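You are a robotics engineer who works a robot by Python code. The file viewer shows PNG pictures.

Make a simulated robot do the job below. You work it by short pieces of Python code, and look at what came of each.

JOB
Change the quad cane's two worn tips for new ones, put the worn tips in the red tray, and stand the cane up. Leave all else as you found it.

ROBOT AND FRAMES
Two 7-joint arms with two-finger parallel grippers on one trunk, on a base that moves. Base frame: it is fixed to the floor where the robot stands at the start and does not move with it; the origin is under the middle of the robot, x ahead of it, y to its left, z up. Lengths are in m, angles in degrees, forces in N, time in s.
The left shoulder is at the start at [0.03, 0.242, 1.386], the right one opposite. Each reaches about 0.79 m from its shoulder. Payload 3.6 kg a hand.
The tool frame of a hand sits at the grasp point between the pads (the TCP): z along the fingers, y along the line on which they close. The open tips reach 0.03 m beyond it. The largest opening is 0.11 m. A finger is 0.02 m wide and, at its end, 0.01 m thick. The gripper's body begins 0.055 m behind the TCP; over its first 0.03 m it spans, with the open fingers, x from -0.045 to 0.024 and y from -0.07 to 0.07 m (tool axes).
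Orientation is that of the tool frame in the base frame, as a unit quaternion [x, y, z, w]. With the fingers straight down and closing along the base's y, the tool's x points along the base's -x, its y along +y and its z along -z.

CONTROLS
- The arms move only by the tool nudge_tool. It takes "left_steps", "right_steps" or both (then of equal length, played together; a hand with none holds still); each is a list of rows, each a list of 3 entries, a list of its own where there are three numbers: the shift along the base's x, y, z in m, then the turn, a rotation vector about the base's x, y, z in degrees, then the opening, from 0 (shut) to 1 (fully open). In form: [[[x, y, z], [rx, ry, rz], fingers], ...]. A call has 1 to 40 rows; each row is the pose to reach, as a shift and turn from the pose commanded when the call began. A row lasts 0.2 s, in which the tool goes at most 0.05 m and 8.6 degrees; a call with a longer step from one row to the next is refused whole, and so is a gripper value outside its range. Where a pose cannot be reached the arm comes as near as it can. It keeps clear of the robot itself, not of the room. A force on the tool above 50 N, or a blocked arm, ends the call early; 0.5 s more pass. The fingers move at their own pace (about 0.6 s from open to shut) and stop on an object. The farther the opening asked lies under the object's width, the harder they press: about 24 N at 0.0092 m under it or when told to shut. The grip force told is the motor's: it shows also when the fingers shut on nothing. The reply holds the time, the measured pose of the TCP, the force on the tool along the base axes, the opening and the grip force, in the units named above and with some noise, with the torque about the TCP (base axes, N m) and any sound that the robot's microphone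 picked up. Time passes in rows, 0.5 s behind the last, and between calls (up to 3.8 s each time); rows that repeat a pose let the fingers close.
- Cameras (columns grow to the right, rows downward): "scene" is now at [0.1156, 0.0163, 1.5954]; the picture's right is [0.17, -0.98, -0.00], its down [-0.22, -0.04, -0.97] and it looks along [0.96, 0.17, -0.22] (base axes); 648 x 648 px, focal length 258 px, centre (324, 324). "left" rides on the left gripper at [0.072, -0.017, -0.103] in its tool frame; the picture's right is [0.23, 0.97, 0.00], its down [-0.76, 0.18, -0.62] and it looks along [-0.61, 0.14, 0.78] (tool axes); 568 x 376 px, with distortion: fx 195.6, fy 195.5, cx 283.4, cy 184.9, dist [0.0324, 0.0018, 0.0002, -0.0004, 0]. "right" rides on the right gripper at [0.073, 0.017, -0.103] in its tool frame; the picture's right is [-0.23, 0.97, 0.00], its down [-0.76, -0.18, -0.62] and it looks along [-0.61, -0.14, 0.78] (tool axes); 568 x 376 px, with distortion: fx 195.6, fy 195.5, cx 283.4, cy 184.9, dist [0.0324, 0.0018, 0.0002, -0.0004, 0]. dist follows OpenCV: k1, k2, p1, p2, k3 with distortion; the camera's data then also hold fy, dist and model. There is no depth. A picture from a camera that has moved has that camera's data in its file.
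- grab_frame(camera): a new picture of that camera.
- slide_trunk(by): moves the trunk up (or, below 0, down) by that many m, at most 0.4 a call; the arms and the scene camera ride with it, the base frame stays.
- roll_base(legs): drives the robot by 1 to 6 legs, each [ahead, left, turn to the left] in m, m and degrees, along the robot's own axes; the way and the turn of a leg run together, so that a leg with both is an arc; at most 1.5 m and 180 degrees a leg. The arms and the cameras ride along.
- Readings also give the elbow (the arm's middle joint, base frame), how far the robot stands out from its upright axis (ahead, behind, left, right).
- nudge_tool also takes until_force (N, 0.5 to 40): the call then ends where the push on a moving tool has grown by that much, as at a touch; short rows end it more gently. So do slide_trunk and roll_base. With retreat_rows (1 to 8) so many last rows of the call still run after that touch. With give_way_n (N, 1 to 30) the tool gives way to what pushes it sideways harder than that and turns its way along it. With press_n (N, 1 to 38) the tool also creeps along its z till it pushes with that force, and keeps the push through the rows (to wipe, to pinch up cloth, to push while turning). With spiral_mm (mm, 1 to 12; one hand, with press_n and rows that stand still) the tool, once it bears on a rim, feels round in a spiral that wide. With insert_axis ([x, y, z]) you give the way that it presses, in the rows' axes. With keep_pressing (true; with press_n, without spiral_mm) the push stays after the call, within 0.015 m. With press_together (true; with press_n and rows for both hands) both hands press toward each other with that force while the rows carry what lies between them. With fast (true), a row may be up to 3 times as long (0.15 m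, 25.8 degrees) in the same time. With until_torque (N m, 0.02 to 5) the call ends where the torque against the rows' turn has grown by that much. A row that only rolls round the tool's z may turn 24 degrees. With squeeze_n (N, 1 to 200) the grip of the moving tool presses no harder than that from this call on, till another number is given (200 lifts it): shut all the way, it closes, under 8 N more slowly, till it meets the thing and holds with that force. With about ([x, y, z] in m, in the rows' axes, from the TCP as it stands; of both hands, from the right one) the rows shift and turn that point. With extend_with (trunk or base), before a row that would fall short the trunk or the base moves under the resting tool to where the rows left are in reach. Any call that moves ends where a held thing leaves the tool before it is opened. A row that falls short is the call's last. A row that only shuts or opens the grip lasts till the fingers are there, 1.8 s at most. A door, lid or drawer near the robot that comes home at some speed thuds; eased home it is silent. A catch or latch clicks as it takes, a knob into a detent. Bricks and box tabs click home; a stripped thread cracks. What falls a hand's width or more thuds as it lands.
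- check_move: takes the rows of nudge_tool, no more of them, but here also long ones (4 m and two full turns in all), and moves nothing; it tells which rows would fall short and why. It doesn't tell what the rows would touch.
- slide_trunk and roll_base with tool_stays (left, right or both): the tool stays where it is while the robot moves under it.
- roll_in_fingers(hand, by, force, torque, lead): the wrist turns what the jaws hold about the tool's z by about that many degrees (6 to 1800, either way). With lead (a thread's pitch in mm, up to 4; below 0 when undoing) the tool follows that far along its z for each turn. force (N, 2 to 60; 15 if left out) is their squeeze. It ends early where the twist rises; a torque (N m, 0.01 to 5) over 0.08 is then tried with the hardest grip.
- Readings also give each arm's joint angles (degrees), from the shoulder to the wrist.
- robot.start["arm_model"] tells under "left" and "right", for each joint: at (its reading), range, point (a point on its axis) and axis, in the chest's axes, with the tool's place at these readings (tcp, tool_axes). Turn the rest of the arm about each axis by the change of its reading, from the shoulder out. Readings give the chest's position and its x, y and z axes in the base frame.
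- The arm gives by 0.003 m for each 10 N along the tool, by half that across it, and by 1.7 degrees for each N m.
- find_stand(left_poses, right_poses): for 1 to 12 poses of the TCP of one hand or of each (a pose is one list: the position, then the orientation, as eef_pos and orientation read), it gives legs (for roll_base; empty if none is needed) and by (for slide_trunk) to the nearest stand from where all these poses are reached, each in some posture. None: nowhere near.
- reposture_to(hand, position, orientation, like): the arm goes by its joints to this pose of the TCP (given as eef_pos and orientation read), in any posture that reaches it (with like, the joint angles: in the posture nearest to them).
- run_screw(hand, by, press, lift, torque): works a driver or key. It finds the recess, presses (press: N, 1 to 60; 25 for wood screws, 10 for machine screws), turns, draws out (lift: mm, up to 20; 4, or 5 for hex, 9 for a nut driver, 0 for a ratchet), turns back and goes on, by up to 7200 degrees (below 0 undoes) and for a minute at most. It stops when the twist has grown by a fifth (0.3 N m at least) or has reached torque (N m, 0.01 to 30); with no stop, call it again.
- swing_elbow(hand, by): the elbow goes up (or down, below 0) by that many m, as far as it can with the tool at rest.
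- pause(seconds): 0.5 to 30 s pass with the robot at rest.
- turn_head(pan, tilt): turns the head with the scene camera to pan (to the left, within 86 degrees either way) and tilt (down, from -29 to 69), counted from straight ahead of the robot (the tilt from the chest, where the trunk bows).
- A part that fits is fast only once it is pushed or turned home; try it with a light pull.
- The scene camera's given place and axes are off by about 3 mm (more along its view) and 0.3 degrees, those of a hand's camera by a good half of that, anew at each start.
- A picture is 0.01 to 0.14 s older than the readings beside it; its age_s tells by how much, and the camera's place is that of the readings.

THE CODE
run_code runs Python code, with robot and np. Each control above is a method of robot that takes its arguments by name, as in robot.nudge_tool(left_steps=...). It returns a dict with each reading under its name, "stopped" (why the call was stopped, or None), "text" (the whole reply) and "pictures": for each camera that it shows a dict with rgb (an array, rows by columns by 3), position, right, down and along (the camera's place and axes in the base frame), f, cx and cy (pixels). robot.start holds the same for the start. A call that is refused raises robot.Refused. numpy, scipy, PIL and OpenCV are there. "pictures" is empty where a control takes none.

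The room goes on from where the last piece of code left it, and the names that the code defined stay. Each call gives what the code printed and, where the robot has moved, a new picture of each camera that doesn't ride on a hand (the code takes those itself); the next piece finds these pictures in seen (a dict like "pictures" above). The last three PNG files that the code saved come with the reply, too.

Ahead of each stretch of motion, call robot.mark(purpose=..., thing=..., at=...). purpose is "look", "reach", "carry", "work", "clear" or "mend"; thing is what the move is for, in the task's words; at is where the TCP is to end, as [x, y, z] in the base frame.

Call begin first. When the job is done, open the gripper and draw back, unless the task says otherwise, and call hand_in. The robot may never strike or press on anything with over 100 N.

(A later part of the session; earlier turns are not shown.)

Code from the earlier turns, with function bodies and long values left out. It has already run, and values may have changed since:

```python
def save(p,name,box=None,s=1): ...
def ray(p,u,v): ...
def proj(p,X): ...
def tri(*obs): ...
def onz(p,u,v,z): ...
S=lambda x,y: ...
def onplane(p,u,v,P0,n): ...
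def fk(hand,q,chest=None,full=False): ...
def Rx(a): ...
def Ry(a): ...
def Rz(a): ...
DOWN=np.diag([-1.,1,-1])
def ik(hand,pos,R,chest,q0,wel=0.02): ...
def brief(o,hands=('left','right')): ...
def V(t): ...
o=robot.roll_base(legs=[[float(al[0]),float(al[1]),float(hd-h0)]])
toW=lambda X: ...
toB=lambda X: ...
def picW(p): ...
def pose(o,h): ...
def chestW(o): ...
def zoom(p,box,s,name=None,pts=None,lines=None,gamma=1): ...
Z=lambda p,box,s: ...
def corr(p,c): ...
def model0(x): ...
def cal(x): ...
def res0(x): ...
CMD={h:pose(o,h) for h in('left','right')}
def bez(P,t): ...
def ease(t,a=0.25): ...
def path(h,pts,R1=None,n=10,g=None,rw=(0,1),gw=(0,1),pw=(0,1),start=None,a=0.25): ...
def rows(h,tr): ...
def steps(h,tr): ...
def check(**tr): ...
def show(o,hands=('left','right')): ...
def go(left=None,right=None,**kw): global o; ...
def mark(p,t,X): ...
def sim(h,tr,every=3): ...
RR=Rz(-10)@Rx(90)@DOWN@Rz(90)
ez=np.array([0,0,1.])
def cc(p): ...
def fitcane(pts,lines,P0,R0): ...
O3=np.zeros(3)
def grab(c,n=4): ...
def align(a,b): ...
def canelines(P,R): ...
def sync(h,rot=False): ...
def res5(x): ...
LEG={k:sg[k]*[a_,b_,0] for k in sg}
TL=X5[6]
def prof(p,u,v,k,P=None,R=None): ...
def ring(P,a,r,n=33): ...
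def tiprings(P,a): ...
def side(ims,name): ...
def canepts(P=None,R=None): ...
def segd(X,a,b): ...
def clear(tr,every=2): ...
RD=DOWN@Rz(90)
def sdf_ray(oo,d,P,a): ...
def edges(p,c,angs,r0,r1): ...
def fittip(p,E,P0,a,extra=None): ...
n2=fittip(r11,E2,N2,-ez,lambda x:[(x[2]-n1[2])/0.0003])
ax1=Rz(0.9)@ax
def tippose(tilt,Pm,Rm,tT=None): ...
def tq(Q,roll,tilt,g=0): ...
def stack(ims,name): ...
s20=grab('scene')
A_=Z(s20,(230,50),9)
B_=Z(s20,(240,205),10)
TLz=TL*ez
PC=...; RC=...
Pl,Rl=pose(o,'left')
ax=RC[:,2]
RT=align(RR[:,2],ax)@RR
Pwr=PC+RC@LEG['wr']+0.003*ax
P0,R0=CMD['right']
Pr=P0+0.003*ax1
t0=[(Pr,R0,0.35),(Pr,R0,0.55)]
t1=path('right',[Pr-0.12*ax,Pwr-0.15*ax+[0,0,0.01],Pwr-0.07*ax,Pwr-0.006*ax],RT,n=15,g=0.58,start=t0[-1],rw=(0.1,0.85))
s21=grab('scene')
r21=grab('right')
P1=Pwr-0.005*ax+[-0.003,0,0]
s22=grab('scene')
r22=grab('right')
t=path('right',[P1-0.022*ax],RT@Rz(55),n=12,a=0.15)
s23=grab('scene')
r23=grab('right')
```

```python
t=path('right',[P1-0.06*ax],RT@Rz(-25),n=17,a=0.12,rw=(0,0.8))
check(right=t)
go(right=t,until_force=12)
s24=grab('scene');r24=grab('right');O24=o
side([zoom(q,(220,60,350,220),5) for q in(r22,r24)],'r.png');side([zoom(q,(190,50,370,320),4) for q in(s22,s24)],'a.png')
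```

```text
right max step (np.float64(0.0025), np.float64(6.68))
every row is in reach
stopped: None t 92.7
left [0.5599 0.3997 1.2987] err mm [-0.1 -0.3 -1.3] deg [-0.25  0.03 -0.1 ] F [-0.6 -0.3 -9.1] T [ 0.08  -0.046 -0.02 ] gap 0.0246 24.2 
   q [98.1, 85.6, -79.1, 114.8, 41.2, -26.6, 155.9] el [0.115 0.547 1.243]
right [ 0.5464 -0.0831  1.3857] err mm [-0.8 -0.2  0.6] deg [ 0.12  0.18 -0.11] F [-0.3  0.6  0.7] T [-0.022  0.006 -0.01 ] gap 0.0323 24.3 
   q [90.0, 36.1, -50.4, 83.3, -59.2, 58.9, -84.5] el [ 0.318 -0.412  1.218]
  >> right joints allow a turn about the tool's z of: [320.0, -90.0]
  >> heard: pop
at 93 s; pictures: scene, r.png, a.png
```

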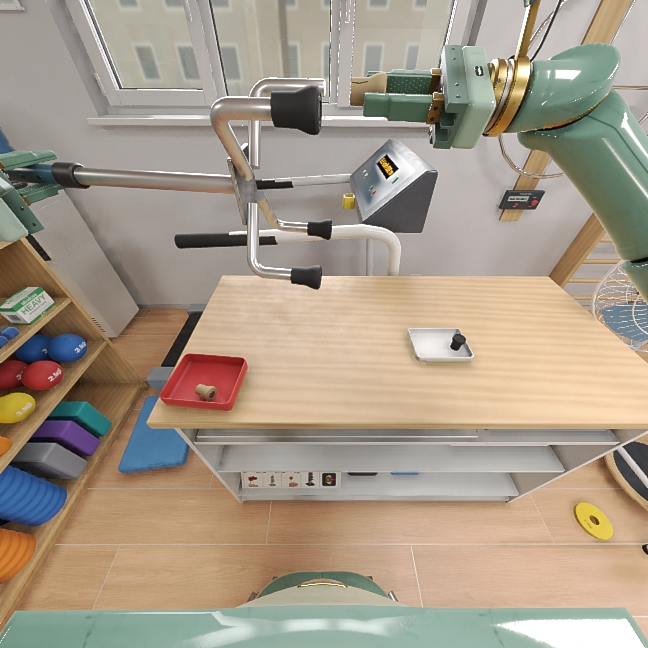

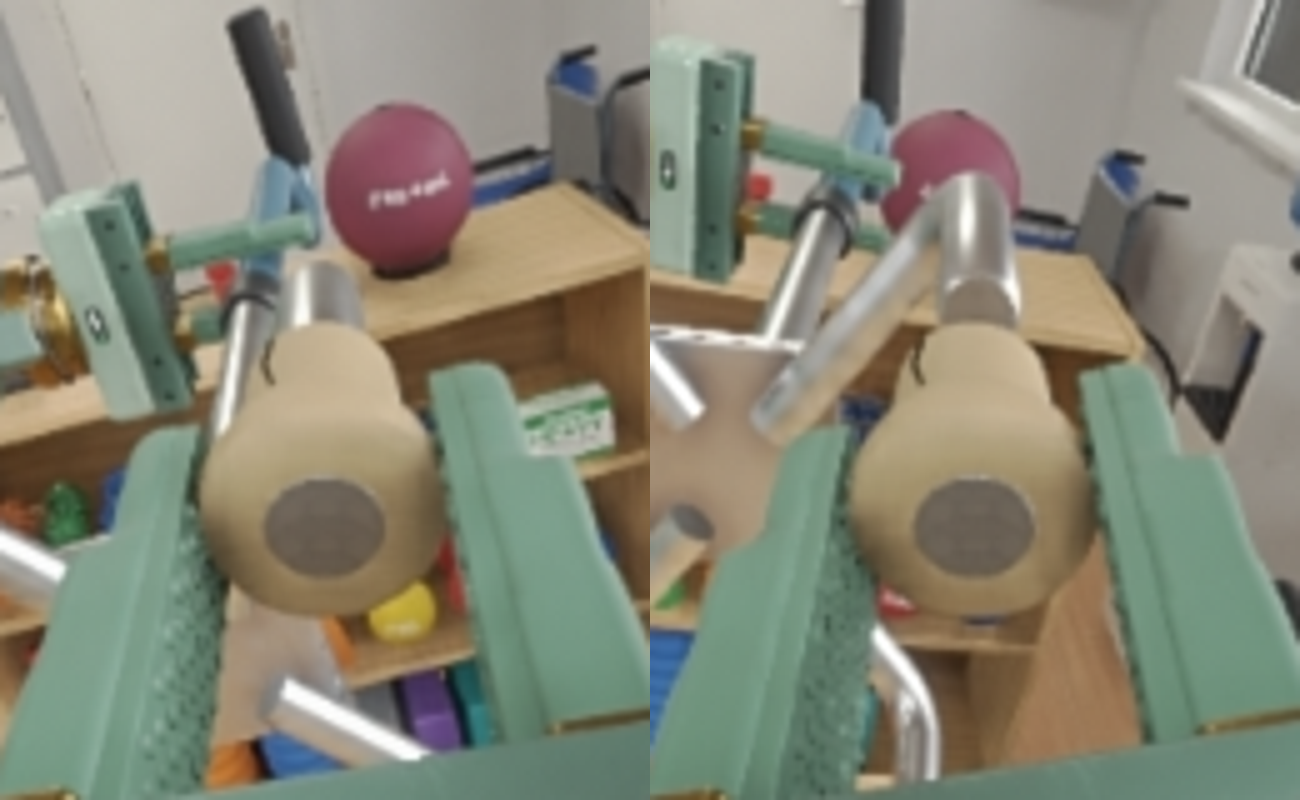

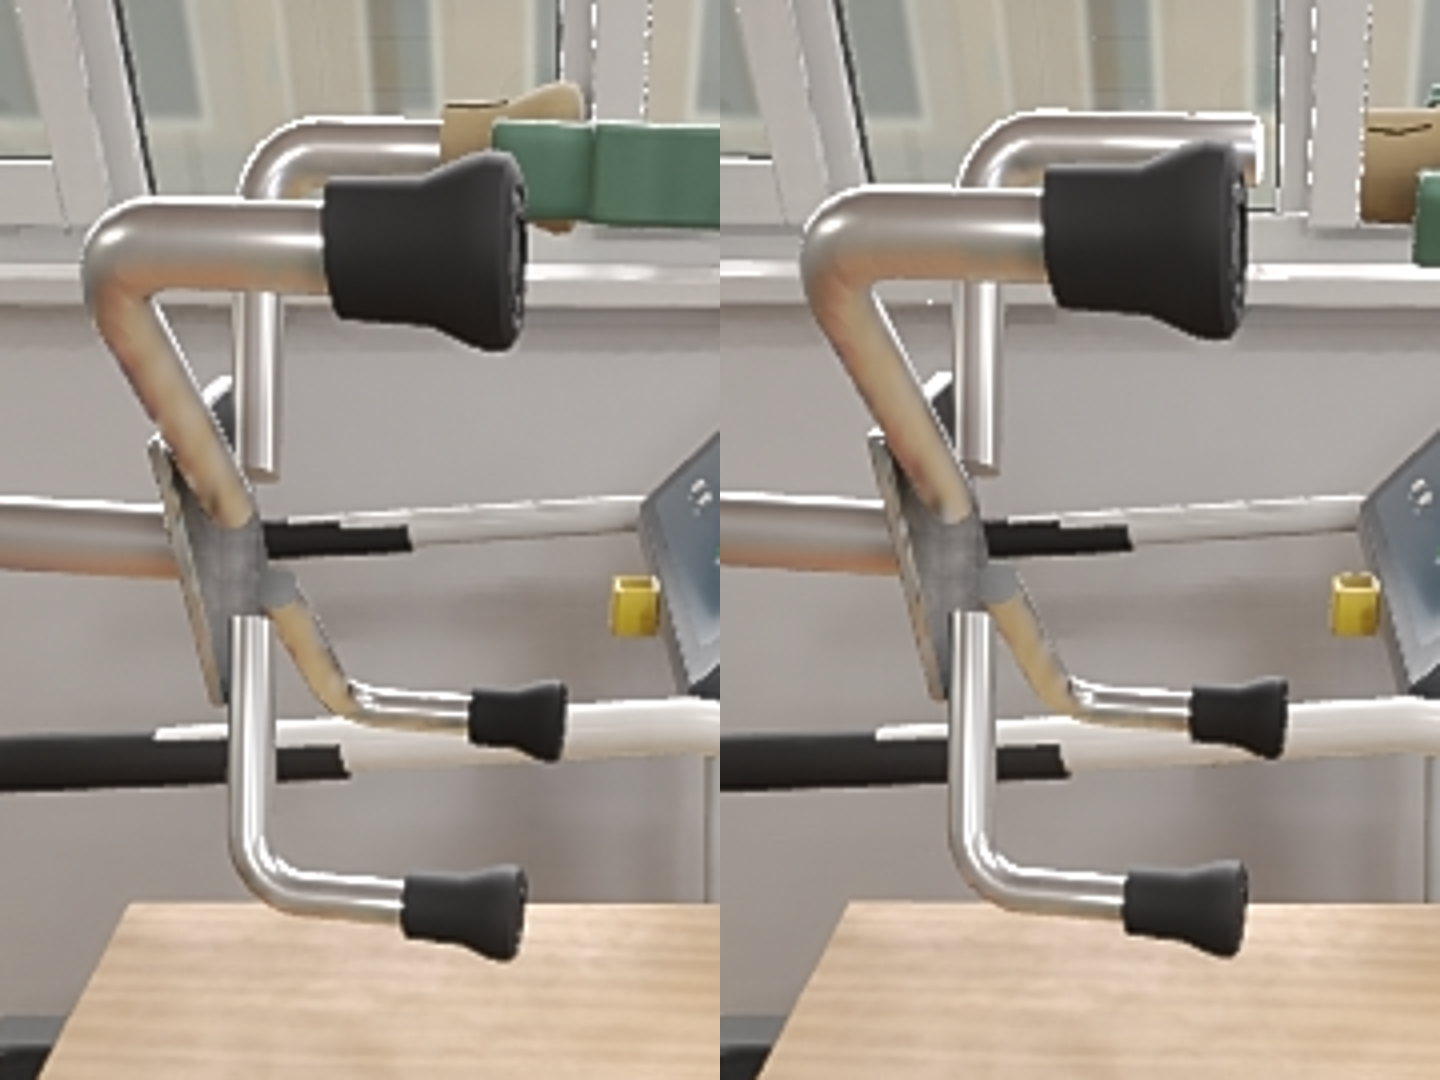

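```python
zoom(s24,(150,340,260,420),10,'a.png')
print(onz(cc(s24),210,394,0.878),onz(cc(s24),199,389,0.874))
for uv in((187,354),(247,358),(233,403),(160,397)):print(onz(cc(s24),*uv,0.893))
Pred2=np.array([0.513,0.255,0.911]);Rred2=Rz(-12)@Rx(48)@DOWN@Rz(90)
tred=path('right',[(0.50,-0.13,1.05),(0.45,-0.12,0.93),(0.46,0.08,0.95),Pred2+[0,0,0.04],Pred2],Rred2,n=27,rw=(0.2,1),a=0.3)
check(right=tred);clear(tred)
X=canepts()
print([np.linalg.norm(X-(P+0.044*R[:,2]),axis=1).min().round(3) for P,R,g in tred])
```

```text
[0.4618 0.2511 0.878 ] [0.4776 0.2827 0.874 ]
[0.5675 0.3376 0.893 ]
[0.5538 0.1836 0.893 ]
[0.4304 0.1878 0.893 ]
[0.4457 0.3503 0.893 ]
right max step (np.float64(0.0487), np.float64(3.34))
every row is in reach
1 [ 0.544 -0.086  1.364] ikerr 0.0 el [ 0.321 -0.409  1.198] forearm 0.257 hi-elbow 0.257 body 0.122 low [ 0.535 -0.209  1.287]
3 [ 0.535 -0.093  1.303] ikerr 0.0 el [ 0.304 -0.415  1.145] forearm 0.279 hi-elbow 0.279 body 0.14 low [ 0.525 -0.217  1.227]
5 [ 0.52  -0.101  1.217] ikerr 0.0 el [ 0.271 -0.414  1.079] forearm 0.281 hi-elbow 0.281 body 0.143 low [ 0.51  -0.224  1.14 ]
7 [ 0.502 -0.098  1.121] ikerr 0.0 el [ 0.229 -0.405  1.026] forearm 0.293 hi-elbow 0.293 body 0.147 low [ 0.497 -0.174  1.048]
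9 [ 0.486 -0.075  1.044] ikerr 0.0 el [ 0.204 -0.391  0.998] forearm 0.294 hi-elbow 0.294 body 0.159 low [ 0.477 -0.154  0.974]
11 [ 0.477 -0.031  0.995] ikerr 0.0 el [ 0.204 -0.374  0.988] forearm 0.274 hi-elbow 0.274 body 0.13 low [ 0.462 -0.115  0.932]
13 [0.476 0.028 0.966] ikerr 0.0 el [ 0.229 -0.35   0.993] forearm 0.235 hi-elbow 0.235 body 0.109 low [ 0.454 -0.06   0.912]
15 [0.482 0.096 0.951] ikerr 0.0 el [ 0.271 -0.311  1.013] forearm 0.194 hi-elbow 0.194 body 0.101 low [0.454 0.005 0.907]
17 [0.492 0.163 0.942] ikerr 0.0 el [ 0.309 -0.254  1.046] forearm 0.169 hi-elbow 0.16 body 0.107 low [0.458 0.069 0.908]
19 [0.503 0.216 0.934] ikerr 0.0 el [ 0.325 -0.19   1.079] forearm 0.15 hi-elbow 0.124 body 0.124 low [0.464 0.121 0.911]
21 [0.51  0.244 0.925] ikerr 0.0 el [ 0.322 -0.142  1.099] forearm 0.135 hi-elbow 0.101 body 0.153 low [0.467 0.148 0.912]
23 [0.513 0.254 0.917] ikerr 0.0 el [ 0.316 -0.115  1.11 ] forearm 0.13 hi-elbow 0.093 body 0.171 low [0.468 0.158 0.911]
25 [0.513 0.255 0.912] ikerr 0.0 el [ 0.312 -0.104  1.114] forearm 0.129 hi-elbow 0.092 body 0.179 low [0.467 0.16  0.909]
[np.float64(0.02), np.float64(0.031), np.float64(0.055), np.float64(0.089), np.float64(0.078), np.float64(0.064), np.float64(0.081), np.float64(0.107), np.float64(0.134), np.float64(0.161), np.float64(0.186), np.float64(0.208), np.float64(0.227), np.float64(0.241), np.float64(0.252), np.float64(0.264), np.float64(0.279), np.float64(0.295), np.float64(0.312), np.float64(0.329), np.float64(0.343), np.float64(0.353), np.float64(0.361), np.float64(0.366), np.float64(0.37), np.float64(0.372), np.float64(0.372)]
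at 93 s; pictures: scene, a.png
```

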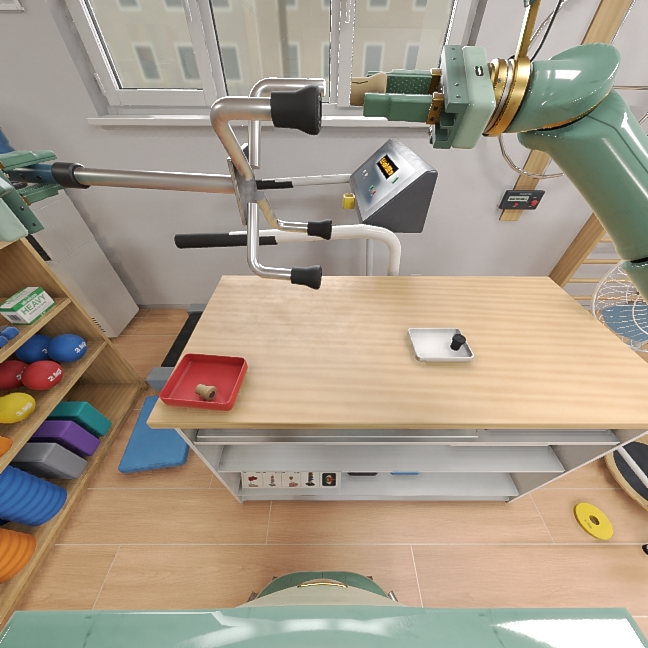

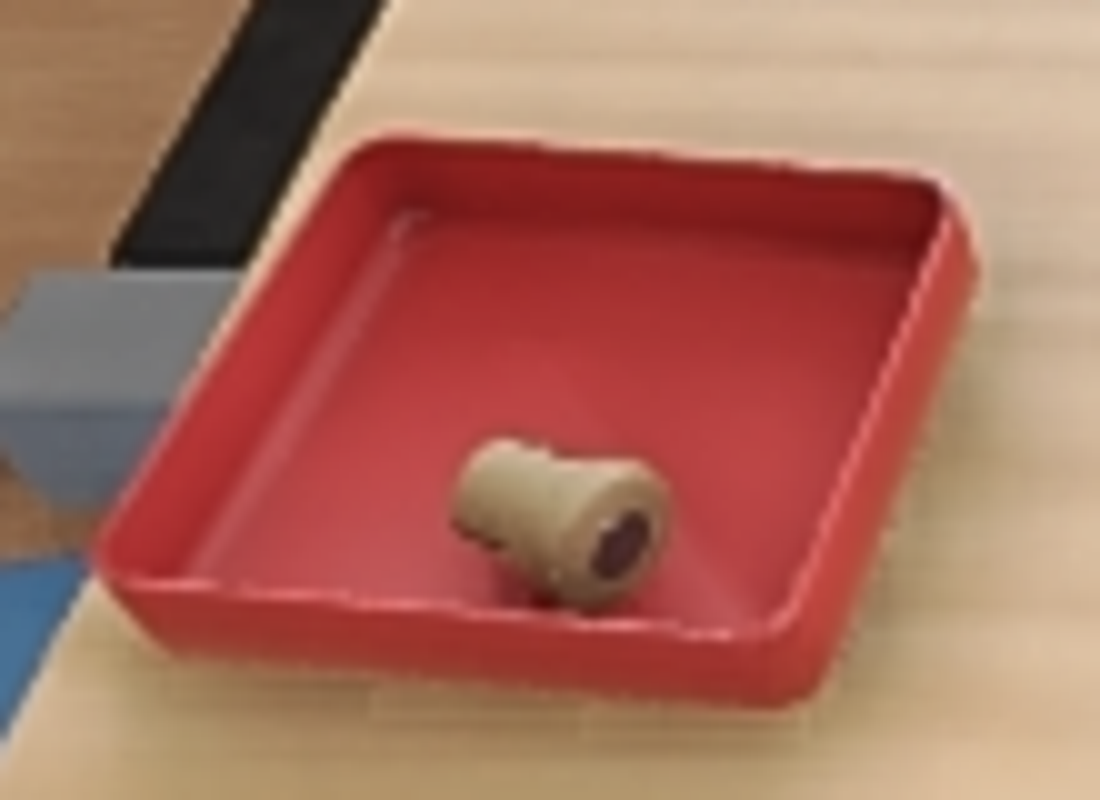

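```python
Pred2=np.array([0.516,0.252,0.909])
tred=path('right',[(0.50,-0.13,1.05),(0.45,-0.12,0.94),(0.46,0.08,0.955),Pred2+[0,0,0.045],Pred2],Rred2,n=27,rw=(0.2,1),a=0.3)
mark('carry','second worn tip',Pred2)
go(right=tred)
zoom(grab('right',1),(0,0,568,376),2,'r.png')
```

```text
stopped: None t 98.6
left [0.561  0.4012 1.2997] err mm [ 1.   1.2 -0.3] deg [-0.25  0.03  0.41] F [-0.3 -0.3 -8.3] T [ 0.044 -0.026  0.12 ] gap 0.0246 23.8 
   q [98.0, 85.6, -79.0, 115.0, 40.6, -27.2, 156.9] el [0.115 0.547 1.243]
right [0.5172 0.2506 0.9087] err mm [ 1.2 -1.4 -0.3] deg [0.21 0.01 0.06] F [ 0.2  0.7 -1.1] T [ 0.001 -0.014 -0.03 ] gap 0.0323 24.0 
   q [73.6, -20.7, -95.8, 34.6, -84.2, 36.2, -48.6] el [ 0.318 -0.109  1.123]
  >> right joints allow a turn about the tool's z of: [220.0, -120.0]
at 99 s; pictures: scene, r.png
```

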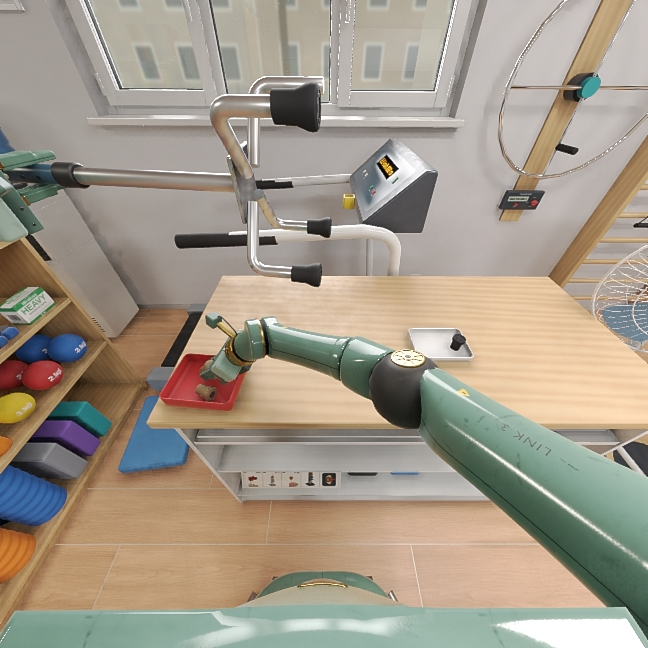

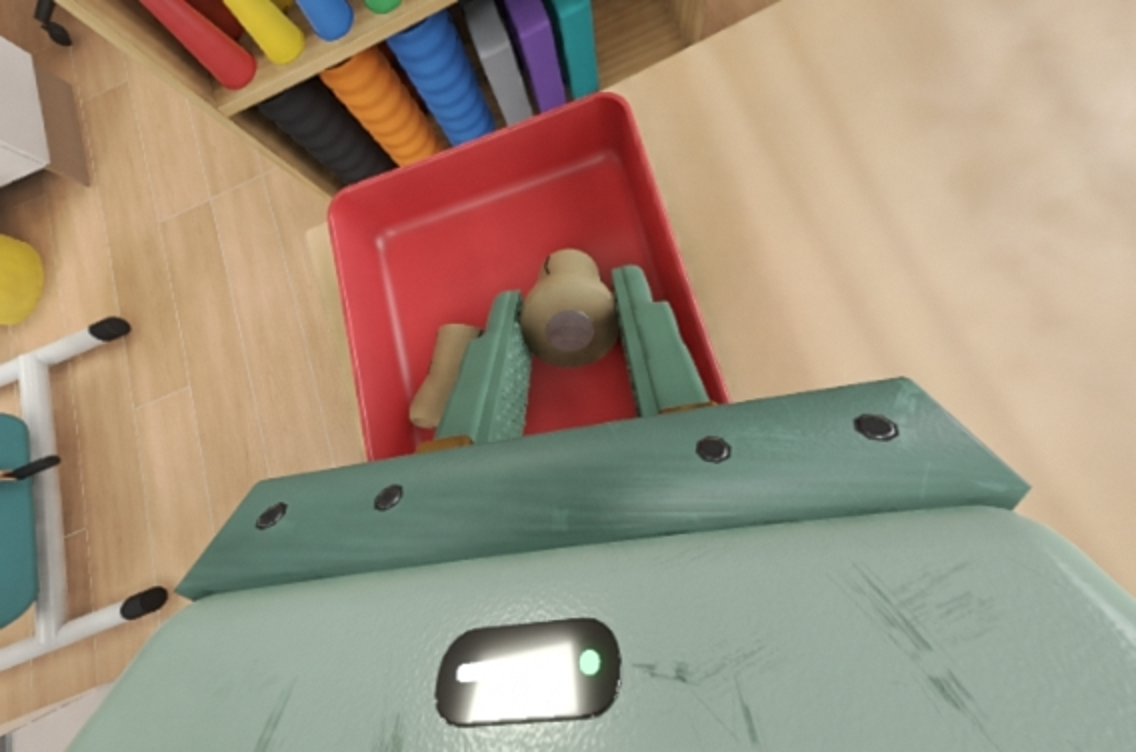

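```python
Pq=Pred2+[0,0,-0.001];t0=[(Pq,Rred2,0.39)]*2
Pn=np.array([0.6108,-0.366,0.912])
t1=path('right',[Pq+[0,-0.04,0.085],(0.47,0.03,0.92),Pn+[-0.02,0.1,0.07],Pn+[0,0,0.085],Pn],RD,n=26,g=0.48,start=t0[-1],rw=(0.3,0.9),gw=(0.3,0.6))
check(right=t0+t1);clear(t0+t1)
```

```text
right max step (np.float64(0.0486), np.float64(4.22))
every row is in reach
1 [0.516 0.252 0.908] ikerr 0.0 el [ 0.313 -0.102  1.119] forearm 0.127 hi-elbow 0.09 body 0.18 low [0.47  0.157 0.906]
3 [0.516 0.248 0.914] ikerr 0.0 el [ 0.318 -0.112  1.12 ] forearm 0.123 hi-elbow 0.086 body 0.173 low [0.47  0.153 0.912]
5 [0.515 0.234 0.929] ikerr 0.0 el [ 0.333 -0.141  1.125] forearm 0.112 hi-elbow 0.077 body 0.153 low [0.469 0.139 0.927]
7 [0.512 0.196 0.944] ikerr 0.0 el [ 0.348 -0.192  1.129] forearm 0.106 hi-elbow 0.08 body 0.117 low [0.466 0.101 0.942]
9 [0.512 0.127 0.952] ikerr 0.0 el [ 0.353 -0.264  1.132] forearm 0.116 hi-elbow 0.106 body 0.087 low [0.466 0.032 0.95 ]
11 [0.519 0.041 0.956] ikerr 0.0 el [ 0.343 -0.334  1.142] forearm 0.144 hi-elbow 0.144 body 0.09 low [ 0.474 -0.055  0.959]
13 [ 0.533 -0.054  0.96 ] ikerr 0.0 el [ 0.327 -0.387  1.164] forearm 0.192 hi-elbow 0.192 body 0.092 low [ 0.452 -0.11   0.974]
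15 [ 0.553 -0.148  0.964] ikerr 0.0 el [ 0.314 -0.417  1.189] forearm 0.24 hi-elbow 0.24 body 0.136 low [ 0.474 -0.204  0.987]
17 [ 0.574 -0.232  0.968] ikerr 0.0 el [ 0.31  -0.426  1.212] forearm 0.291 hi-elbow 0.291 body 0.187 low [ 0.498 -0.287  1.   ]
19 [ 0.593 -0.299  0.966] ikerr 0.0 el [ 0.317 -0.418  1.225] forearm 0.331 hi-elbow 0.331 body 0.232 low [ 0.519 -0.352  1.007]
21 [ 0.605 -0.344  0.954] ikerr 0.0 el [ 0.328 -0.401  1.225] forearm 0.35 hi-elbow 0.35 body 0.263 low [ 0.533 -0.393  1.003]
23 [ 0.61  -0.362  0.935] ikerr 0.0 el [ 0.335 -0.386  1.215] forearm 0.354 hi-elbow 0.352 body 0.28 low [ 0.54  -0.407  0.989]
25 [ 0.611 -0.366  0.918] ikerr 0.0 el [ 0.338 -0.379  1.204] forearm 0.358 hi-elbow 0.355 body 0.291 low [ 0.541 -0.411  0.973]
27 [ 0.611 -0.366  0.912] ikerr 0.0 el [ 0.338 -0.377  1.2  ] forearm 0.359 hi-elbow 0.355 body 0.295 low [ 0.541 -0.411  0.967]
at 99 s; pictures: scene
```

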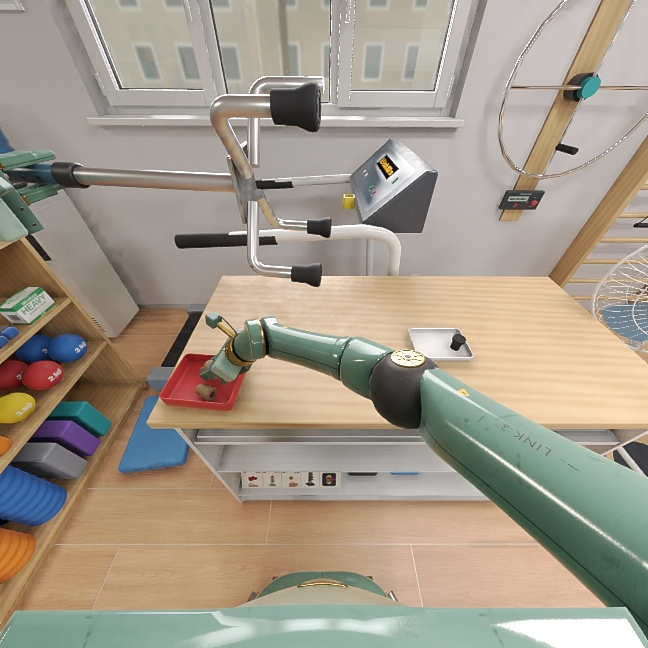

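```python
mark('clear','second worn tip',Pq)
go(right=t0)
mark('reach','second new tip',Pn)
go(right=t1)
r25=grab('right')
E=edges(r25,(285,156),np.r_[np.arange(-70,50,10),np.arange(130,230,10)],17,38)
Pm,Rm=pose(o,'right');X=fittip(r25,E,n2,-ez);print('tip in tool',Rm.T@(X-Pm))
zoom(cc(r25),(220,90,350,220),6,'r.png',lines=tiprings(X,-ez),gamma=.7)
```

```text
stopped: None t 99.6
left [0.5604 0.3992 1.2988] err mm [ 0.4 -0.8 -1.2] deg [-0.18 -0.   -0.18] F [ 0.5 -0.7 -8.3] T [ 0.086 -0.024 -0.02 ] gap 0.0246 24.3 
   q [98.1, 85.6, -79.1, 114.8, 41.0, -26.4, 155.9] el [0.115 0.547 1.243]
right [0.5169 0.2508 0.9084] err mm [ 0.9 -1.2  0.4] deg [-0.06  0.14 -0.22] F [ 0.3 -0.1 -0.4] T [ 0.001 -0.028  0.01 ] gap 0.0434 0.0 
   q [73.7, -20.7, -96.1, 34.8, -84.5, 36.0, -47.7] el [ 0.318 -0.109  1.123]
  >> right joints allow a turn about the tool's z of: [220.0, -120.0]
stopped: None t 105.2
left [0.5603 0.3988 1.2989] err mm [ 0.3 -1.2 -1.1] deg [ 0.04  0.07 -0.18] F [ 0.9 -0.5 -8.9] T [ 0.167 -0.084 -0.15 ] gap 0.0246 24.2 
   q [97.9, 85.6, -79.1, 114.9, 40.6, -26.5, 156.3] el [0.112 0.547 1.238]
right [ 0.6106 -0.3686  0.9132] err mm [-0.2 -2.6  1.2] deg [ 0.21 -0.08 -0.11] F [0.3 0.  0. ] T [-0.008  0.021  0.01 ] gap 0.0522 0.1 
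   q [92.8, 30.4, -118.8, 42.5, -90.9, 79.7, -104.6] el [ 0.338 -0.382  1.201]
  >> right joints allow a turn about the tool's z of: [270.0, -60.0]
rms 4.21
tip in tool [-0.0001  0.0011  0.0083]
at 105 s; pictures: scene, r.png
```

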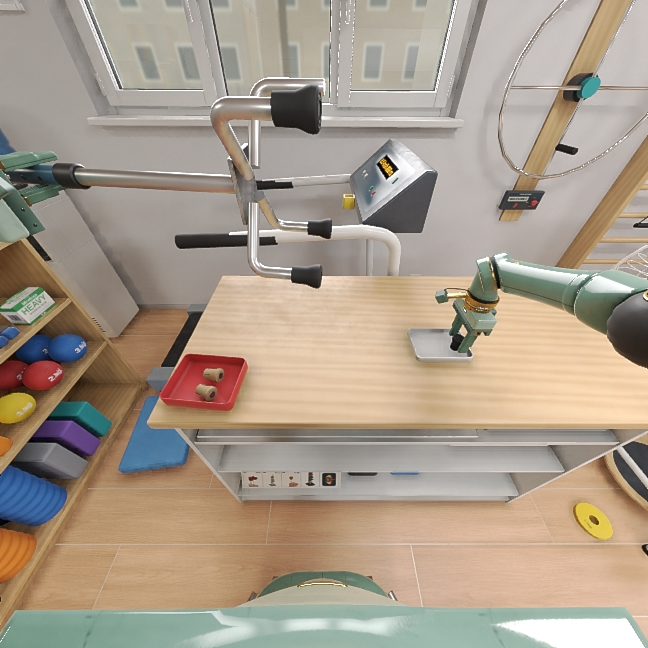

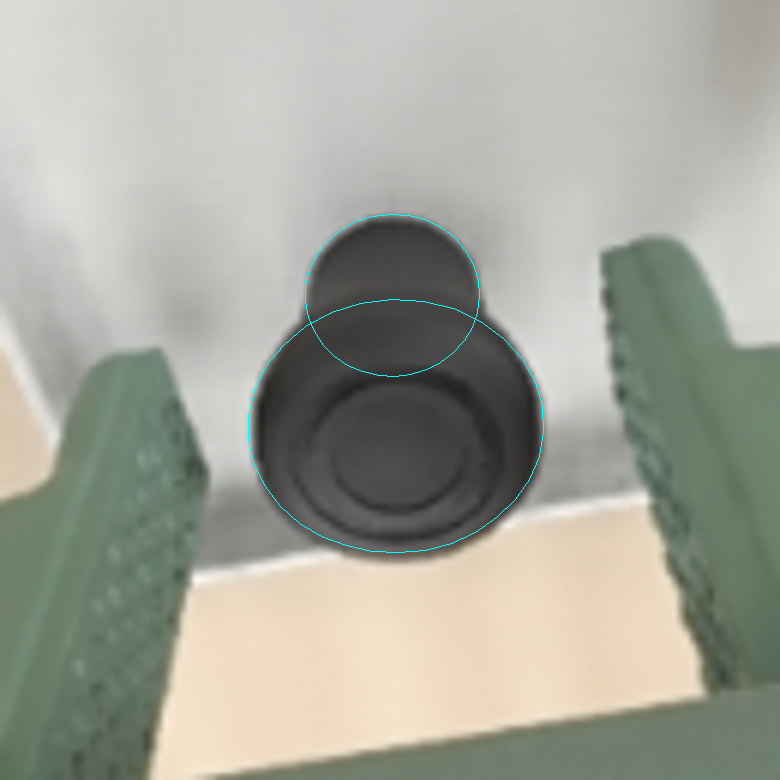

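```python
go(right=[(Pn,RD,0.34),(Pn,RD,0),(Pn,RD,0)])
r26=grab('right');GN2=pose(o,'right')
assert 0.03<o['right_finger_gap']<0.035
Ppre=Pwr+[-0.002,0,0.002]-0.056*ax;R2=RT@Rz(-48)
t=path('right',[Pn+[0,0,0.2],Ppre-0.14*ax,Ppre],R2,n=22,rw=(0.08,0.95),a=0.27)
check(right=t);sim('right',t,4)
```

```text
stopped: None t 106.2
left [0.5612 0.3999 1.3004] err mm [ 1.2 -0.1  0.4] deg [-0.18 -0.    0.34] F [ 0.5 -0.3 -9.4] T [ 0.08  -0.046  0.07 ] gap 0.0246 24.0 
   q [97.9, 85.6, -79.0, 115.0, 40.1, -27.2, 157.3] el [0.115 0.548 1.241]
right [ 0.6108 -0.3674  0.9134] err mm [ 0.  -1.4  1.4] deg [ 0.21 -0.08 -0.11] F [-0.9  0.2 -0.4] T [ 0.001 -0.028  0.01 ] gap 0.0325 23.9 
   q [92.7, 30.2, -118.8, 42.1, -90.8, 79.9, -104.8] el [ 0.338 -0.381  1.204]
  >> left_mean force: [0.09, 0.1, -8.52]
  >> right_mean force: [0.31, -0.1, -0.04]
  >> right joints allow a turn about the tool's z of: [270.0, -60.0]
right max step (np.float64(0.0427), np.float64(7.0))
every row is in reach
3 [ 0.609 -0.363  0.964] (array([ 100.,   34., -120.,   51.,  -90.,   82., -104.]), np.float64(0.0), array([ 0.329, -0.4  ,  1.238]), array([ 0.604, -0.372,  1.153]))
7 [ 0.593 -0.326  1.111] (array([ 120.,   46., -124.,   68.,  -71.,   79., -110.]), np.float64(0.0), array([ 0.278, -0.45 ,  1.315]), array([ 0.561, -0.398,  1.284]))
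11 [ 0.567 -0.25   1.257] (array([ 139.,   46., -135.,   77.,  -35.,   71., -124.]), np.float64(0.0), array([ 0.238, -0.455,  1.377]), array([ 0.52 , -0.39 ,  1.378]))
15 [ 0.548 -0.153  1.359] (array([ 145.,   41., -138.,   82.,    6.,   62., -146.]), np.float64(0.0), array([ 0.236, -0.431,  1.409]), array([ 0.509, -0.333,  1.404]))
19 [ 0.548 -0.083  1.387] (array([ 141.,   34., -134.,   83.,   29.,   60., -165.]), np.float64(0.0), array([ 0.265, -0.4  ,  1.409]), array([ 0.523, -0.271,  1.385]))
21 [ 0.549 -0.074  1.387] (array([ 141.,   32., -136.,   82.,   32.,   61., -167.]), np.float64(0.0), array([ 0.267, -0.392,  1.413]), array([ 0.524, -0.262,  1.383]))
at 106 s; pictures: scene
```

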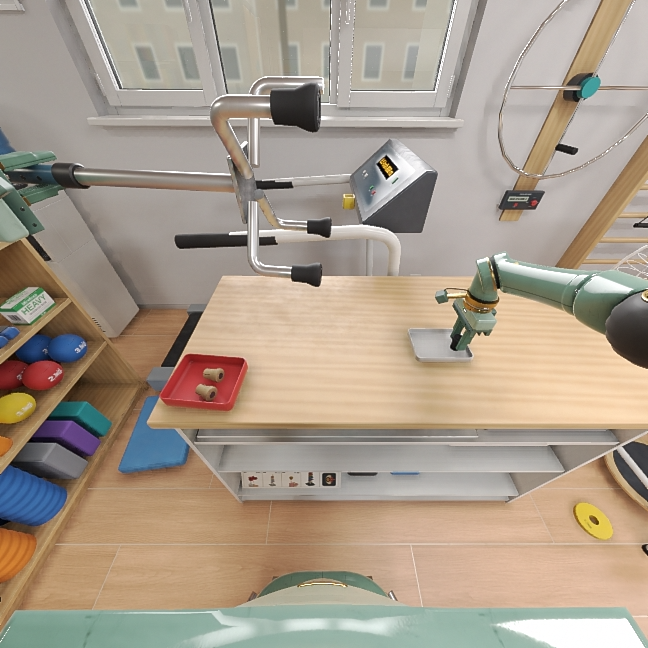

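```python
mark('carry','second new tip',Pwr-0.008*ax)
go(right=t)
r27=grab('right');s27=grab('scene')
side([zoom(q,(260,95,310,195),10,gamma=.7) for q in(r26,r27)],'r.png');zoom(s27,(290,60,380,125),14,'a.png',gamma=.8)
```

```text
stopped: None t 110.9
left [0.5598 0.3998 1.2994] err mm [-0.2 -0.2 -0.6] deg [-0.18 -0.   -0.18] F [-0.4  0.6 -8.7] T [ 0.094 -0.045 -0.07 ] gap 0.0246 24.0 
   q [98.0, 85.6, -79.2, 114.8, 40.9, -26.3, 156.0] el [0.115 0.547 1.24 ]
right [ 0.5507 -0.0756  1.3878] err mm [ 1.2 -1.6  0.5] deg [0.27 0.01 0.25] F [0.4 0.  0.3] T [ 0.015 -0.013  0.01 ] gap 0.0325 24.1 
   q [101.0, 39.5, -68.9, 82.2, -38.3, 51.7, -117.3] el [ 0.313 -0.424  1.265]
  >> right joints allow a turn about the tool's z of: [340.0, -60.0]
at 111 s; pictures: scene, r.png, a.png
```

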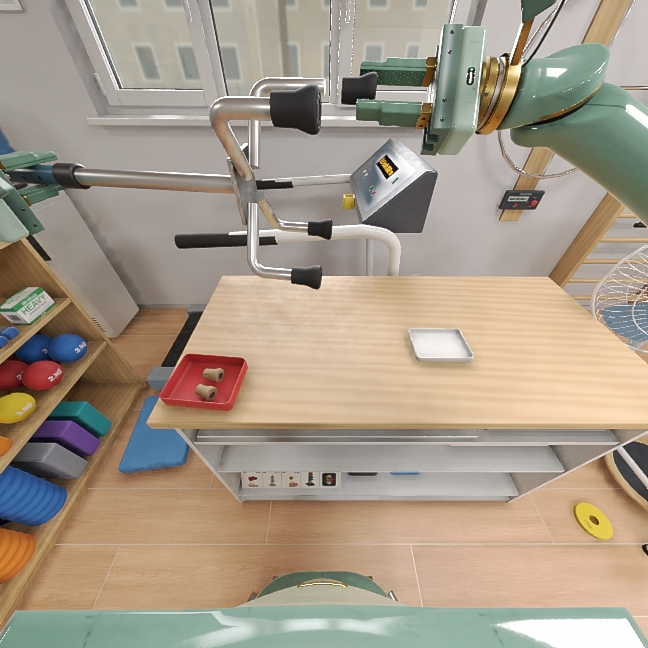

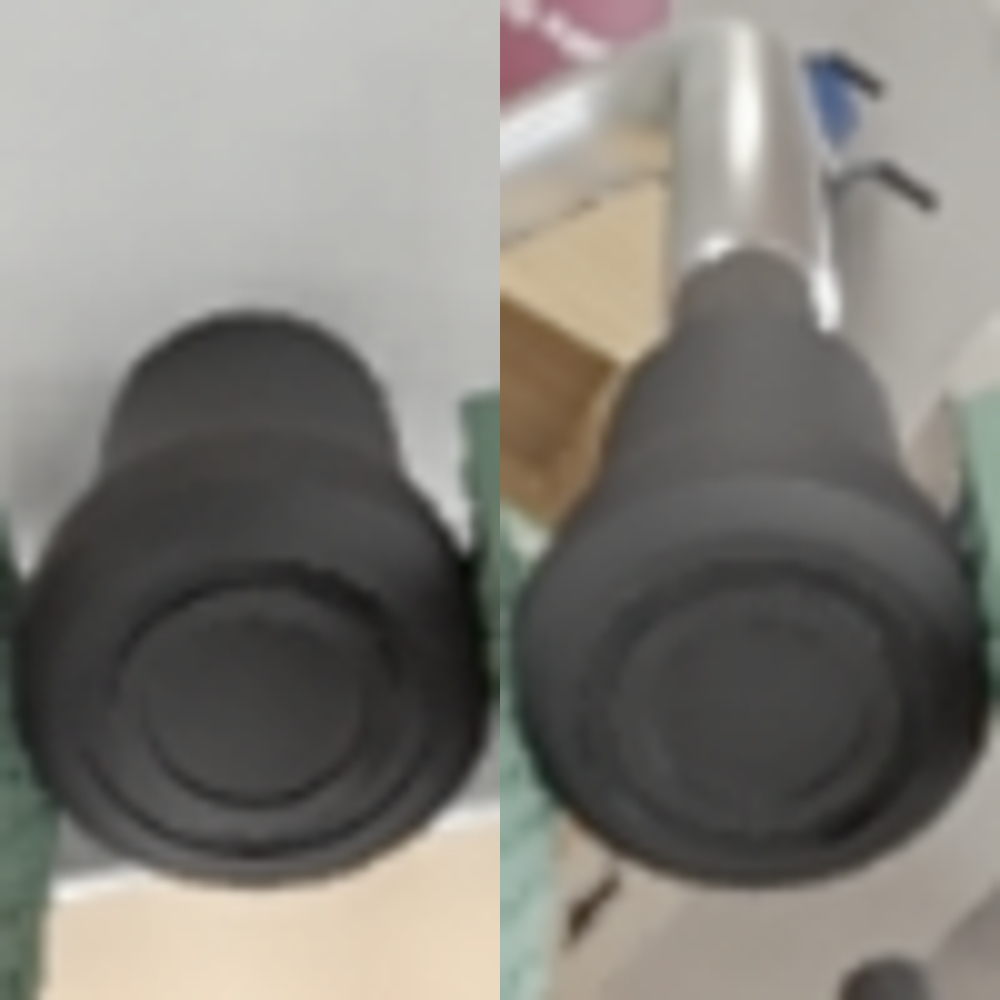

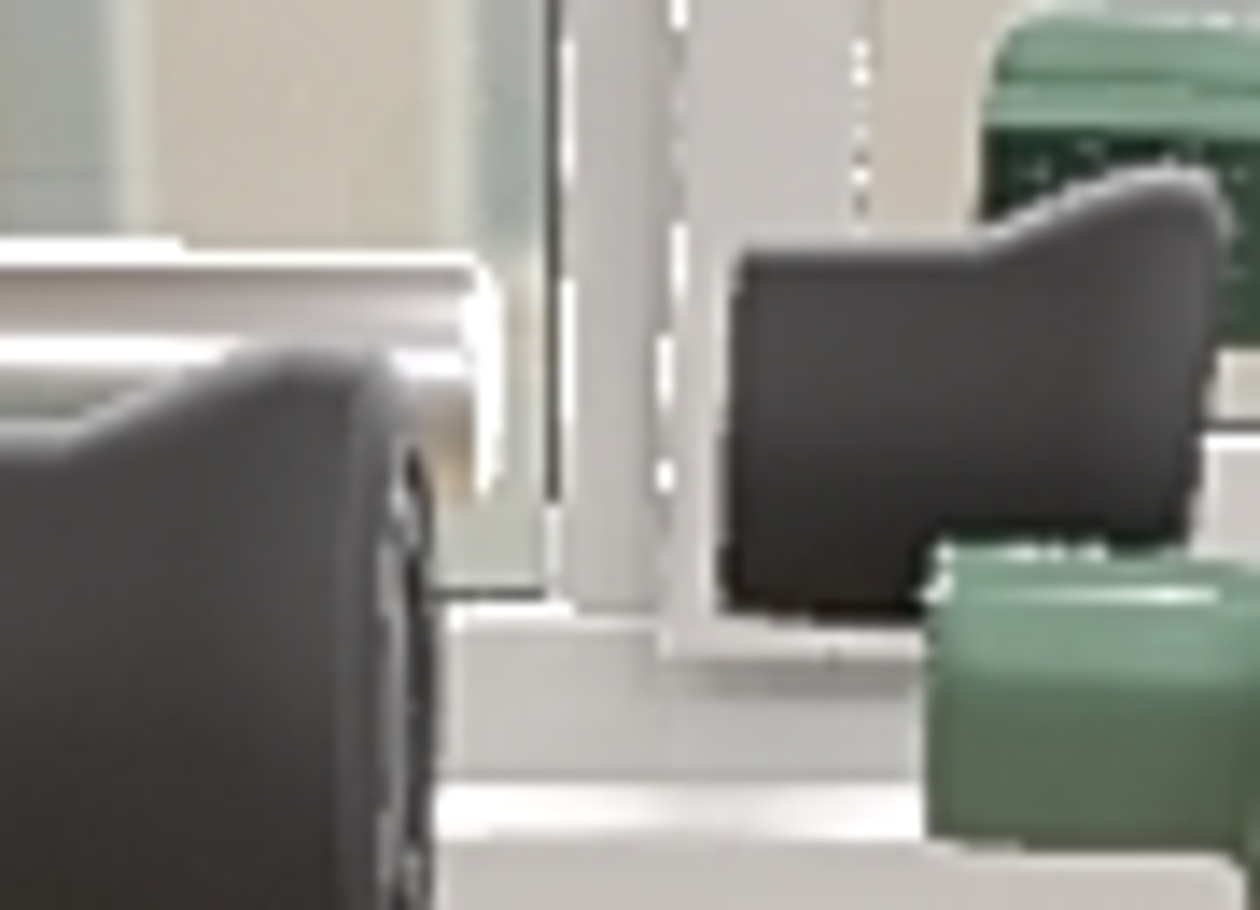

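```python
o=robot.pause(seconds=1.5);show(o)
r28=grab('right');s28=grab('scene')
o=robot.pause(seconds=0.5);show(o)
r29=grab('right');s29=grab('scene')
side([zoom(q,(260,95,310,160),10,gamma=.7) for q in(r27,r28,r29)],'r.png');stack([zoom(q,(290,70,380,110),14,gamma=.8) for q in (s28,s29)],'a.png')
```

```text
stopped: None t 112.4
left [0.5596 0.3998 1.2995] err mm [-0.4 -0.2 -0.5] deg [-0.18 -0.   -0.18] F [-1.1 -0.9 -8.5] T [ 0.11  -0.087 -0.03 ] gap 0.0246 24.2 
   q [98.0, 85.6, -79.2, 114.8, 40.9, -26.3, 156.0] el [0.115 0.547 1.24 ]
right [ 0.5504 -0.0757  1.3877] err mm [ 1.  -1.7  0.4] deg [ 0.14 -0.01  0.1 ] F [ 0.4 -0.9 -0.3] T [ 0.036 -0.005 -0.01 ] gap 0.0325 24.5 
   q [101.0, 39.5, -69.0, 82.2, -38.3, 51.8, -117.2] el [ 0.313 -0.424  1.265]
  >> left_mean force: [-0.02, -0.07, -8.59]
  >> right_mean force: [0.12, 0.11, -0.23]
stopped: None t 112.9
left [0.5612 0.4017 1.2995] err mm [ 1.2  1.7 -0.5] deg [-0.18 -0.    0.34] F [ 0.3  0.6 -7.5] T [ 0.007 -0.007  0.18 ] gap 0.0246 23.6 
   q [98.0, 85.6, -79.0, 114.9, 40.3, -27.2, 157.1] el [0.115 0.546 1.24 ]
right [ 0.5504 -0.0756  1.3877] err mm [ 1.  -1.6  0.4] deg [ 0.14 -0.01  0.1 ] F [-0.2  0.1  0. ] T [ 0.009 -0.049 -0.03 ] gap 0.0325 24.2 
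   q [101.0, 39.5, -69.0, 82.2, -38.3, 51.8, -117.2] el [ 0.313 -0.424  1.265]
  >> left_mean force: [0.08, -0.08, -8.44]
  >> right_mean force: [0.21, 0.28, -0.58]
at 113 s; pictures: scene, r.png, a.png
```

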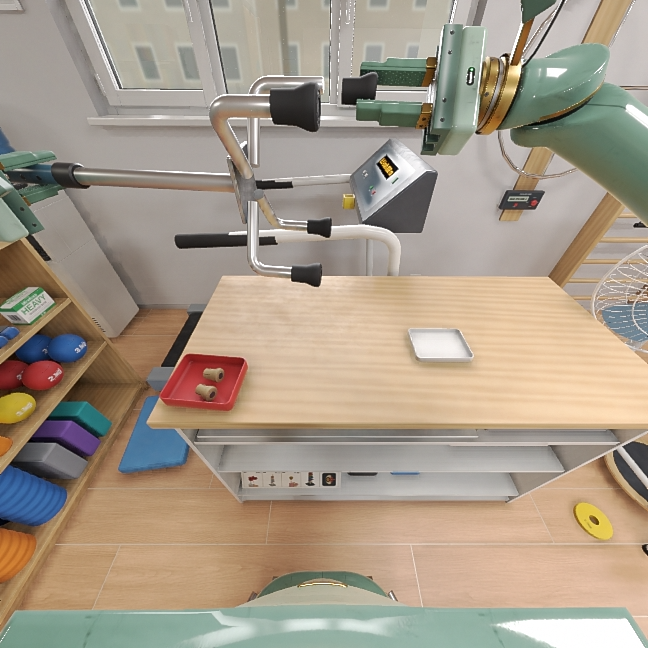

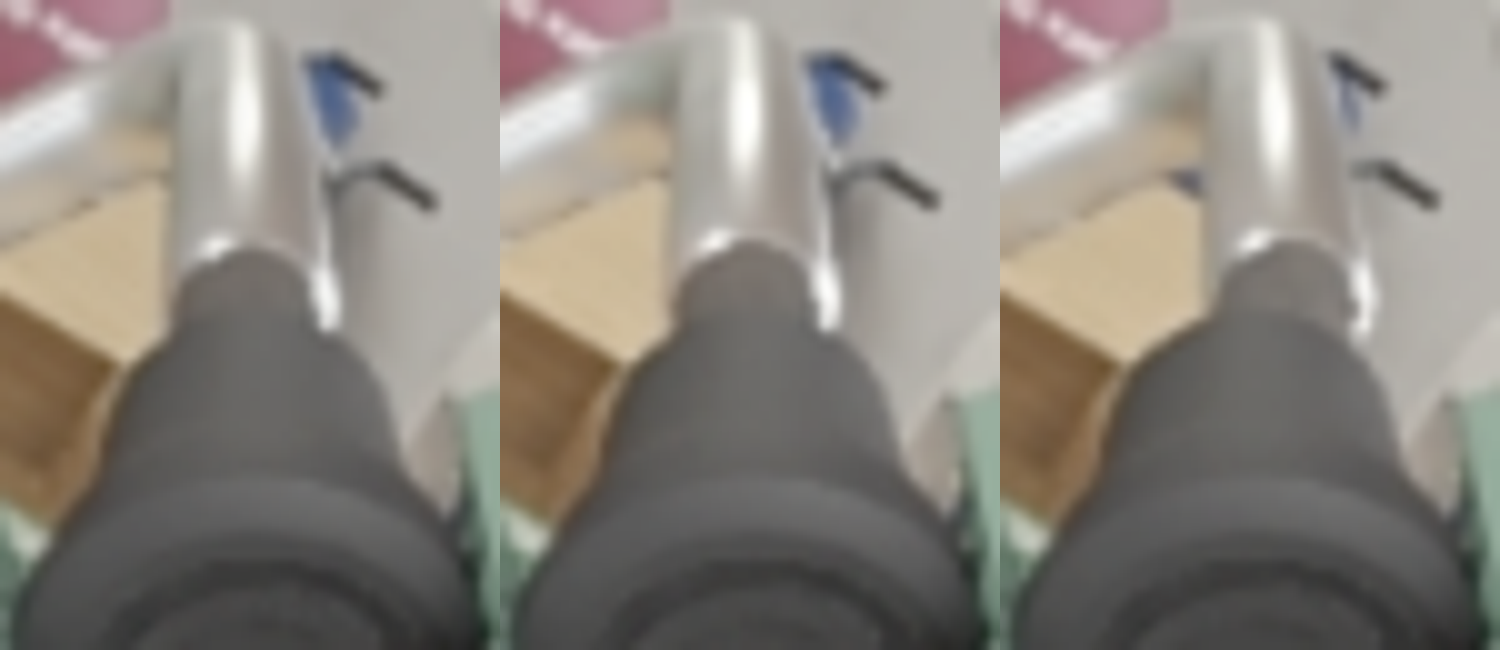

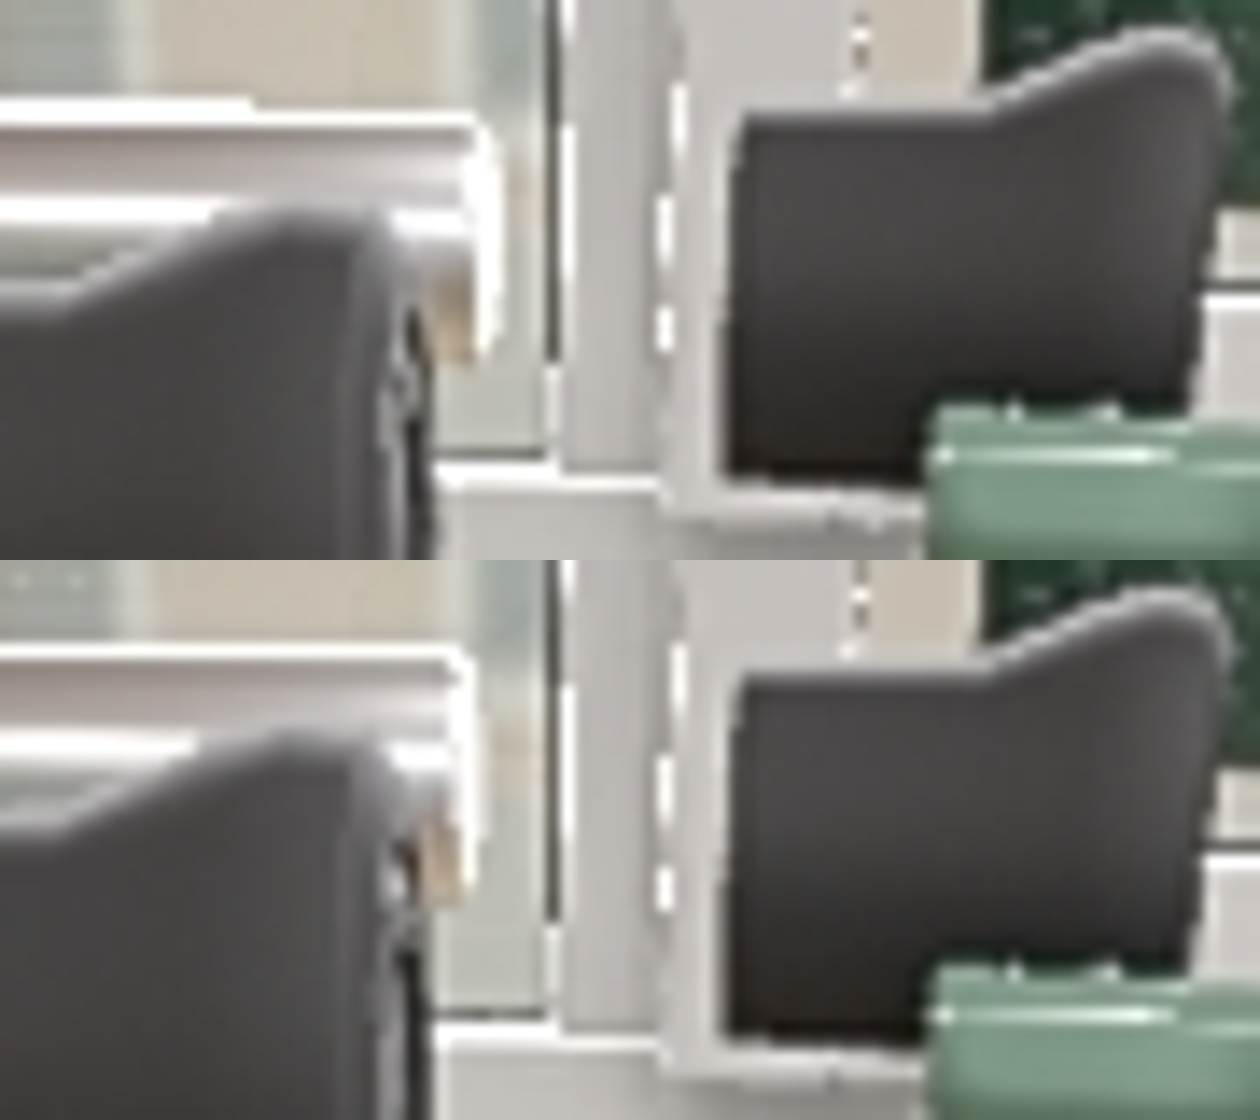

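```python
E=edges(r26,(285.3,160),np.r_[np.arange(-60,45,8),np.arange(150,200,8)],17,38)
X=fittip(r26,E,n2,GN2[1][:,2]);tipT2=GN2[1].T@(X-GN2[0]);print('tip in tool',tipT2)
mouth_px=proj(cc(r26),X+0.0405*GN2[1][:,2]);print(mouth_px)
Pm,Rm=pose(o,'right');D=[]
for sp,rp,ls,lr in((s28,r28,(490,240),(250,314)),(s29,r29,(468,222),(289,314))):
    s_=Z(cc(sp),(290,70),14);r_=Z(cc(rp),(260,95),10)
    M,e1=tri(s_(733,289),(cc(rp),*mouth_px));Lg,e2=tri(s_(*ls),r_(*lr))
    print(M,e1,Lg,e2,'mouth in tool',Rm.T@(M-Pm),'\n leg-mouth (up, out, along)',RT.T@(Lg-M));D.append(Lg-M)
```

```text
rms 0.66
tip in tool [-0.0008  0.0002  0.0072]
[285.0609 139.6115]
[ 0.5555 -0.0279  1.3893] [array([-0.2, -0.8]), array([-0.5,  0.8])] [ 0.5566 -0.0073  1.3921] [array([-0.2, -0.8]), array([-0.4,  0.7])] mouth in tool [ 0.0012 -0.0004  0.048 ] 
 leg-mouth (up, out, along) [ 0.0025 -0.0016  0.0206]
[ 0.5555 -0.0278  1.3892] [array([-0.2, -0.8]), array([-0.5,  0.8])] [ 0.5603 -0.0053  1.3933] [array([-0.2, -0.9]), array([-0.5,  0.8])] mouth in tool [ 0.0012 -0.0005  0.0481] 
 leg-mouth (up, out, along) [0.0036 0.0018 0.023 ]
at 113 s; pictures: none, as the robot has not moved
```

```python
Pe=CMD['right'][0]+np.mean(D,0)   # mouth level with the leg's end
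t=[(Pe+d*ax+[0,0,dz],R2,0) for d,dz in((-0.018,-0.0015),(-0.013,0),(-0.008,0.0002),(-0.005,0.0002))]+[(Pe+d*ax+[0,0,0.0002],R2,0) for d in np.arange(-0.003,0.0091,0.0015)]
mark('work','second new tip',Pe+0.036*ax)
go(right=t,until_force=5)
r30=grab('right');s30=grab('scene')
side([zoom(q,(260,95,310,195),10,gamma=.7) for q in(r29,r30)],'r.png');stack([zoom(q,(240,65,380,115),10,gamma=.8) for q in (s29,s30)],'a.png')
```

```text
stopped: None t 116.0
left [0.5596 0.4001 1.2985] err mm [-0.4  0.1 -1.5] deg [-0.15  0.07  0.16] F [ 0.2 -0.2 -8.1] T [ 0.121 -0.015  0.01 ] gap 0.0246 24.0 
   q [99.2, 85.6, -80.5, 114.9, 40.2, -26.7, 157.0] el [0.114 0.55  1.242]
right [ 0.554  -0.0455  1.3933] err mm [ 0.4 -2.   2.1] deg [ 0.14 -0.01  0.1 ] F [-0.2  0.4  0. ] T [-0.043  0.012  0.02 ] gap 0.0325 24.0 
   q [102.9, 35.6, -71.3, 80.5, -37.0, 48.5, -116.3] el [ 0.321 -0.405  1.275]
  >> right joints allow a turn about the tool's z of: [340.0, -70.0]
at 116 s; pictures: scene, r.png, a.png
```

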